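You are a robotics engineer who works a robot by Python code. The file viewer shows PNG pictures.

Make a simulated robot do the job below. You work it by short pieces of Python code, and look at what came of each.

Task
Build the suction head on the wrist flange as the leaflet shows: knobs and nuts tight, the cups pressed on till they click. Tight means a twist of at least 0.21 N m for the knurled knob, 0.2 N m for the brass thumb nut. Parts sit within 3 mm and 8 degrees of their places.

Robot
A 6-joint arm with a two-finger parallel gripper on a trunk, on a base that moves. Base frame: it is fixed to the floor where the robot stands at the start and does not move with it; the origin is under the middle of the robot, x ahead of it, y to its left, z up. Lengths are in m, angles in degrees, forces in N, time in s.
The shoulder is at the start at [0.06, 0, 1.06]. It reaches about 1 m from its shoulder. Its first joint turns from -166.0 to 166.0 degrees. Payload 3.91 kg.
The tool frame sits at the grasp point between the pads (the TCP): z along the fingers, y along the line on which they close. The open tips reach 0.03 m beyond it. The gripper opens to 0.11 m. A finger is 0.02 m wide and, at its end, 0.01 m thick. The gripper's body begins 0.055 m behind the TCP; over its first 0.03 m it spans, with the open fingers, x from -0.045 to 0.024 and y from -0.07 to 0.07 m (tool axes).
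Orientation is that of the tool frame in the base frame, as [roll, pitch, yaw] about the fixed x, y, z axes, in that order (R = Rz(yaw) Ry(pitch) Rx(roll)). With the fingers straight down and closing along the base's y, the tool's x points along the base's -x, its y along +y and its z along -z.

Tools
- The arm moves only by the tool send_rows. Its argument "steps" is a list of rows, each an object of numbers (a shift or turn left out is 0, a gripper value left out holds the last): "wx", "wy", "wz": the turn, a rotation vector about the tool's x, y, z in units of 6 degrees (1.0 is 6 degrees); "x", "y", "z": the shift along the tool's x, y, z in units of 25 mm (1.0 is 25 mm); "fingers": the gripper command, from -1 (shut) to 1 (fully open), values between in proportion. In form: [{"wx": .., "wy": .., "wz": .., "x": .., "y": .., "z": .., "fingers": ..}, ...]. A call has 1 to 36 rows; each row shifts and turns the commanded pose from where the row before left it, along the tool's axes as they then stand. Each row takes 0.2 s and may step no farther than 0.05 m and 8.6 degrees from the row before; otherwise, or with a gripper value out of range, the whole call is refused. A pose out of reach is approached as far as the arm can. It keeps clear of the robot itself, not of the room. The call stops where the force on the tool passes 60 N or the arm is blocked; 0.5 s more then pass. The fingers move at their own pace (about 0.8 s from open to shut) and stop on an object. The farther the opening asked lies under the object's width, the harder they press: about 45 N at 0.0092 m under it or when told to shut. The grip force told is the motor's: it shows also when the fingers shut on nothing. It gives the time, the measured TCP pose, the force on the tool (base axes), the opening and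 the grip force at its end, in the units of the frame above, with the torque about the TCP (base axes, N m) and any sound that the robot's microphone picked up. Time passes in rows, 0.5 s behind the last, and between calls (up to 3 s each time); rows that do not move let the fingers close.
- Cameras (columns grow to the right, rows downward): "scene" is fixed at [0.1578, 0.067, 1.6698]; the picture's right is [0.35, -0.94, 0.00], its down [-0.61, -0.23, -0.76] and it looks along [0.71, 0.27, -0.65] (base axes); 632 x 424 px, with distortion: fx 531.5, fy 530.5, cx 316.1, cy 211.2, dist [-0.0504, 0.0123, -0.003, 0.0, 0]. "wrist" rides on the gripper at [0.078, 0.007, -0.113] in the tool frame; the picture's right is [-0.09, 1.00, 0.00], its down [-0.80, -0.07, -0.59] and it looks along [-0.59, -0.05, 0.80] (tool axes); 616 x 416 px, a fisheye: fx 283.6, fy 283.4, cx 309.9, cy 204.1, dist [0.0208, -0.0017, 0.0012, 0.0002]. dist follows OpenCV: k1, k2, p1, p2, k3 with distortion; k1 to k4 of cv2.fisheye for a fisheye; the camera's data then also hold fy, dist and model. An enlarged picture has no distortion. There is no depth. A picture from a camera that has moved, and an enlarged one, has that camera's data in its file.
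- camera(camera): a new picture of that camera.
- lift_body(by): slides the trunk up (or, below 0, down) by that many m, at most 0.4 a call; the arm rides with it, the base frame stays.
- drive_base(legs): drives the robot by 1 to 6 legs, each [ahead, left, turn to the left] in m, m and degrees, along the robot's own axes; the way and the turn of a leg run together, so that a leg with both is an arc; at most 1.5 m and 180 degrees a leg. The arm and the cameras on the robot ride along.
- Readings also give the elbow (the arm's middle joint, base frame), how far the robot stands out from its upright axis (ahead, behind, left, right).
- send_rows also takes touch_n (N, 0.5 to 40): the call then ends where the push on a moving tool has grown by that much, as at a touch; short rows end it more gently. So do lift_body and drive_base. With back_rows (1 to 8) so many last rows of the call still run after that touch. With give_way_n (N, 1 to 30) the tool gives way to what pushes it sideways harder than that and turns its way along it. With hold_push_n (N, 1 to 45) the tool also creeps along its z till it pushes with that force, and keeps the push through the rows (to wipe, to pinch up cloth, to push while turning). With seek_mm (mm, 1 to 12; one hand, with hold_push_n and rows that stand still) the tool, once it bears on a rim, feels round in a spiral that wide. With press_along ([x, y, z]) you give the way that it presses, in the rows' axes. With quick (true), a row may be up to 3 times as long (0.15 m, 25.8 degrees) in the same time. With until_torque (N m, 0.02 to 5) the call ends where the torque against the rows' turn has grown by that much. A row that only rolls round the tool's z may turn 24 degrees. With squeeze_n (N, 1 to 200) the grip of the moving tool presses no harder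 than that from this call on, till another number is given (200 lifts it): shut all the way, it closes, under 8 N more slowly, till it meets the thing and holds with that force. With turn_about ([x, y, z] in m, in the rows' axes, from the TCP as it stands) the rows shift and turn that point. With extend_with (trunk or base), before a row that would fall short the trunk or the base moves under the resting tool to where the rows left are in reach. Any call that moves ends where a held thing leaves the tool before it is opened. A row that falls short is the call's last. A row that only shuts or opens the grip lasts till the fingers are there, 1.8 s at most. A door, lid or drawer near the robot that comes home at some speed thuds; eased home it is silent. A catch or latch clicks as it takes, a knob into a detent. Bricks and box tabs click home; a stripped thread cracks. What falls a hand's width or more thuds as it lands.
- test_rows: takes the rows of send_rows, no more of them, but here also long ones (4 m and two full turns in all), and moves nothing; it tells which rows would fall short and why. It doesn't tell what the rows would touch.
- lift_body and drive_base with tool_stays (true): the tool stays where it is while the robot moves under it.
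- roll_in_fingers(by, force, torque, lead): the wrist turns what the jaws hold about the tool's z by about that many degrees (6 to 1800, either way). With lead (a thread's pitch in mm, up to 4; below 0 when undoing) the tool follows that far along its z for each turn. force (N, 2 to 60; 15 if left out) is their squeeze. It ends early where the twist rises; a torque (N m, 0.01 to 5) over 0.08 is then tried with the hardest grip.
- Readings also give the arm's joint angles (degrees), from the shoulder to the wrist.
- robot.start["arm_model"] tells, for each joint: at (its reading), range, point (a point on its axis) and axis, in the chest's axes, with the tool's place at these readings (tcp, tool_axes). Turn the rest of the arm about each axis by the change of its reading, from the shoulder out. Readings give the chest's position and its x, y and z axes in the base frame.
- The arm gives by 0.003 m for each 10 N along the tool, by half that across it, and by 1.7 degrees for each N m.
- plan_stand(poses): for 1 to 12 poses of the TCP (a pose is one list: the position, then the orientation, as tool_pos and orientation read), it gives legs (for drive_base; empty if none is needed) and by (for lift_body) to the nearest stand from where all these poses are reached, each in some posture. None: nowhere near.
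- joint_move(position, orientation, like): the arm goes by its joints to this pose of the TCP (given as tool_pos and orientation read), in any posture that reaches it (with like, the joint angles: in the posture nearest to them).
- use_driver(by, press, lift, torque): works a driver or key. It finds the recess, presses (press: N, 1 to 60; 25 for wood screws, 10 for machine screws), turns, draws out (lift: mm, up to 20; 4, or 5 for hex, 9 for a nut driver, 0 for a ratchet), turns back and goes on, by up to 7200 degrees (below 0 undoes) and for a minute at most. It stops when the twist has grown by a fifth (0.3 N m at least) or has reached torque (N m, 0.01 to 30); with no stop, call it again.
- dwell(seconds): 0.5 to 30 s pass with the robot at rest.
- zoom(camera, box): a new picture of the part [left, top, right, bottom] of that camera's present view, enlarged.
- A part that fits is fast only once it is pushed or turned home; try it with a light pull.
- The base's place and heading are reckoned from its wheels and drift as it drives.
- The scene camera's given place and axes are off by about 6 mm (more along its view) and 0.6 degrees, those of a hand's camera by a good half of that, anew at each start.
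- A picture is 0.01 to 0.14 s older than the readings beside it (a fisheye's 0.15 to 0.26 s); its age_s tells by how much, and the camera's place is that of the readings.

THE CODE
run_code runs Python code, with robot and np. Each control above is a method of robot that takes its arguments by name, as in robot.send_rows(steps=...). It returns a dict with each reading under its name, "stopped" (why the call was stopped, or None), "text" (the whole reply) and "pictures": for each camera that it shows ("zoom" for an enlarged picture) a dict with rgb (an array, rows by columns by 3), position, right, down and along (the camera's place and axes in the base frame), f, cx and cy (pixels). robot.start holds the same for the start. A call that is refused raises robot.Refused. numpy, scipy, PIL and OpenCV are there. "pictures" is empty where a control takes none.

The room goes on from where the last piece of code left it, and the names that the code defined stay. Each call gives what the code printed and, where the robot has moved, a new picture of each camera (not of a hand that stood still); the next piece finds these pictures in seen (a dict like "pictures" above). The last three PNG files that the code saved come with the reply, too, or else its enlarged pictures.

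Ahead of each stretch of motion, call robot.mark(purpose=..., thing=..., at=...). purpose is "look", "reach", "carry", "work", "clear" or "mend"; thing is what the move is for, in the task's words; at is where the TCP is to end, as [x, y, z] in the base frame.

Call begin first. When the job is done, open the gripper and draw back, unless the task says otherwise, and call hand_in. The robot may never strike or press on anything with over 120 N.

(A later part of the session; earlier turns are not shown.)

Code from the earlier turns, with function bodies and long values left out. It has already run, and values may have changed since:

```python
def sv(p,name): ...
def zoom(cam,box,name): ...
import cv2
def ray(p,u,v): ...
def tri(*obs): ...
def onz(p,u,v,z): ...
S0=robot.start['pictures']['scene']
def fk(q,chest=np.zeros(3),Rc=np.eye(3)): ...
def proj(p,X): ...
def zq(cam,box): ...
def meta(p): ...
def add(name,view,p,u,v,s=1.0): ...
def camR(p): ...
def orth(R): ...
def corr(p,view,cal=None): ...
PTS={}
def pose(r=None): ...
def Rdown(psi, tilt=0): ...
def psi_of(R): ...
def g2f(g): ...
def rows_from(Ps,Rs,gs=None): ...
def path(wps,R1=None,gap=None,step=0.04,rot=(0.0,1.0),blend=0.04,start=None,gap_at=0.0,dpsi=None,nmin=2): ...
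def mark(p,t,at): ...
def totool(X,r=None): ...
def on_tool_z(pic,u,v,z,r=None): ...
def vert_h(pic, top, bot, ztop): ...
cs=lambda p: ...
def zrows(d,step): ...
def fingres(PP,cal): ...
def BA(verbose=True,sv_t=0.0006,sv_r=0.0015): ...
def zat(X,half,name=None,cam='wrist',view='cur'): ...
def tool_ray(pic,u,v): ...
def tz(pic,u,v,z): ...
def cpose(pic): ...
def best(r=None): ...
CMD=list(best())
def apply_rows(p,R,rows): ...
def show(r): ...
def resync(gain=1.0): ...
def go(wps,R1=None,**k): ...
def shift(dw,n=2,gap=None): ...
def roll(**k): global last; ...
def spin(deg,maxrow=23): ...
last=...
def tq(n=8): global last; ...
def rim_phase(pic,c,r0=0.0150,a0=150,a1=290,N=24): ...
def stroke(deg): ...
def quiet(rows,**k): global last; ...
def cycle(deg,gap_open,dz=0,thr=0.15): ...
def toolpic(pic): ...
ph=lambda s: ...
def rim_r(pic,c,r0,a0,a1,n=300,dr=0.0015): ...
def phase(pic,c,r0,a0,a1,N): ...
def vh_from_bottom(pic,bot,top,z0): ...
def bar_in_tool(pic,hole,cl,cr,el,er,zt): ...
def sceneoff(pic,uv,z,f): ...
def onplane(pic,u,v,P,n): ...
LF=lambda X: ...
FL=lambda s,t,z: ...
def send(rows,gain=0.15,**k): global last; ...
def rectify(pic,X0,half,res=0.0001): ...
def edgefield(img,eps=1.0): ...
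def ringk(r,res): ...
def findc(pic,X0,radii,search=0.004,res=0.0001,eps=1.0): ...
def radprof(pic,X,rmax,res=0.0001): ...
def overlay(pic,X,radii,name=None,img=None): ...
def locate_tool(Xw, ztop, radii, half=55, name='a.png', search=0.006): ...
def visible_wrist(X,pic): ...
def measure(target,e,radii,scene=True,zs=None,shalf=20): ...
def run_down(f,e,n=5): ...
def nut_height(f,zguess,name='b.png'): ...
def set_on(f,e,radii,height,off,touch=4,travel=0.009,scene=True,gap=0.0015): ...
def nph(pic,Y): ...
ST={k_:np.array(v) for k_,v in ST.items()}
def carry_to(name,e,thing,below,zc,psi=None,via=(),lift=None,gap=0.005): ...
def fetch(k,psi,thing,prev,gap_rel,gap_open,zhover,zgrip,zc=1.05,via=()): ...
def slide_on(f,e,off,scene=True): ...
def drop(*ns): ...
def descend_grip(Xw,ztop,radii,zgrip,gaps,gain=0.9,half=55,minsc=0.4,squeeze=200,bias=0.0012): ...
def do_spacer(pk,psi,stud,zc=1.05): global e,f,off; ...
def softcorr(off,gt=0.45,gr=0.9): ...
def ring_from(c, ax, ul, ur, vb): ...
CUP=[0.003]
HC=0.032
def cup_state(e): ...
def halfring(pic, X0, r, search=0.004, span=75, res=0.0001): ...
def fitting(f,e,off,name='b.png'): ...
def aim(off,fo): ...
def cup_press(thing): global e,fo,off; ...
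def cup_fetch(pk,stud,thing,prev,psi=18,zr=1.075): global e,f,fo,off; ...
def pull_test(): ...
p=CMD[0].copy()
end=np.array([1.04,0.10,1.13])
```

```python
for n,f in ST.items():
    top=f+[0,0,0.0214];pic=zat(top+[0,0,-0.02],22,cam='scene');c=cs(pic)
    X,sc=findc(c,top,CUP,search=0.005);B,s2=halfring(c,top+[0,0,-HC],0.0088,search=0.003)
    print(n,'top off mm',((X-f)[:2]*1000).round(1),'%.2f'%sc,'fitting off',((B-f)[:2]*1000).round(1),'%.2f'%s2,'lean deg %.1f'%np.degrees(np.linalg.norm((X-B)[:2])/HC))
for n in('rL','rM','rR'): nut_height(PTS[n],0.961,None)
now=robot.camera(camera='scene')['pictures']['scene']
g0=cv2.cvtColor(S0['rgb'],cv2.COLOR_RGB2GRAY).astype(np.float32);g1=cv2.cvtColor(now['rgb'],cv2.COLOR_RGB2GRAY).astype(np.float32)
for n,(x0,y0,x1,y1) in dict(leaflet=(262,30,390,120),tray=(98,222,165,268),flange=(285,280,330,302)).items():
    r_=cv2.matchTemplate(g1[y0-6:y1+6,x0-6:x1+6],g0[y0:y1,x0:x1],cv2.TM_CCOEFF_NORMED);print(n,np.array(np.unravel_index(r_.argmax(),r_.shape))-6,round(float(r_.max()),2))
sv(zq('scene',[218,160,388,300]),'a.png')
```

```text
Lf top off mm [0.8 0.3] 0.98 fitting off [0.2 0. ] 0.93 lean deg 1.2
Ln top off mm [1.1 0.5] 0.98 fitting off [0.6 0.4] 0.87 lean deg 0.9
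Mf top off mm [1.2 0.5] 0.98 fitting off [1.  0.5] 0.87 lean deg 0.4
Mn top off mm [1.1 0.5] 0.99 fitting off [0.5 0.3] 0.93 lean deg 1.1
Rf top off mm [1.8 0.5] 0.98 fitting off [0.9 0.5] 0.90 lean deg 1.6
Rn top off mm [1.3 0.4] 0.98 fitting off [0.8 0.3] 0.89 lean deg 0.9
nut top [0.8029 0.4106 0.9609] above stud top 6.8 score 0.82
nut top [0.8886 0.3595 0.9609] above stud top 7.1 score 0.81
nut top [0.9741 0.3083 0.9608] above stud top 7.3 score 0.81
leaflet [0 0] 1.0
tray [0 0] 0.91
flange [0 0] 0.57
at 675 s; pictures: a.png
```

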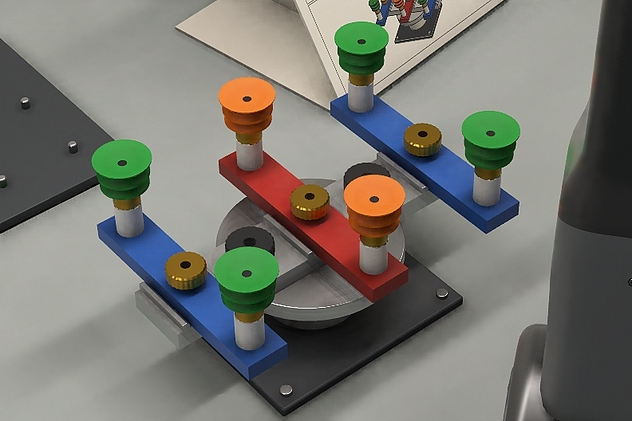

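Request:
hand_in()

```text
Handed in.
```

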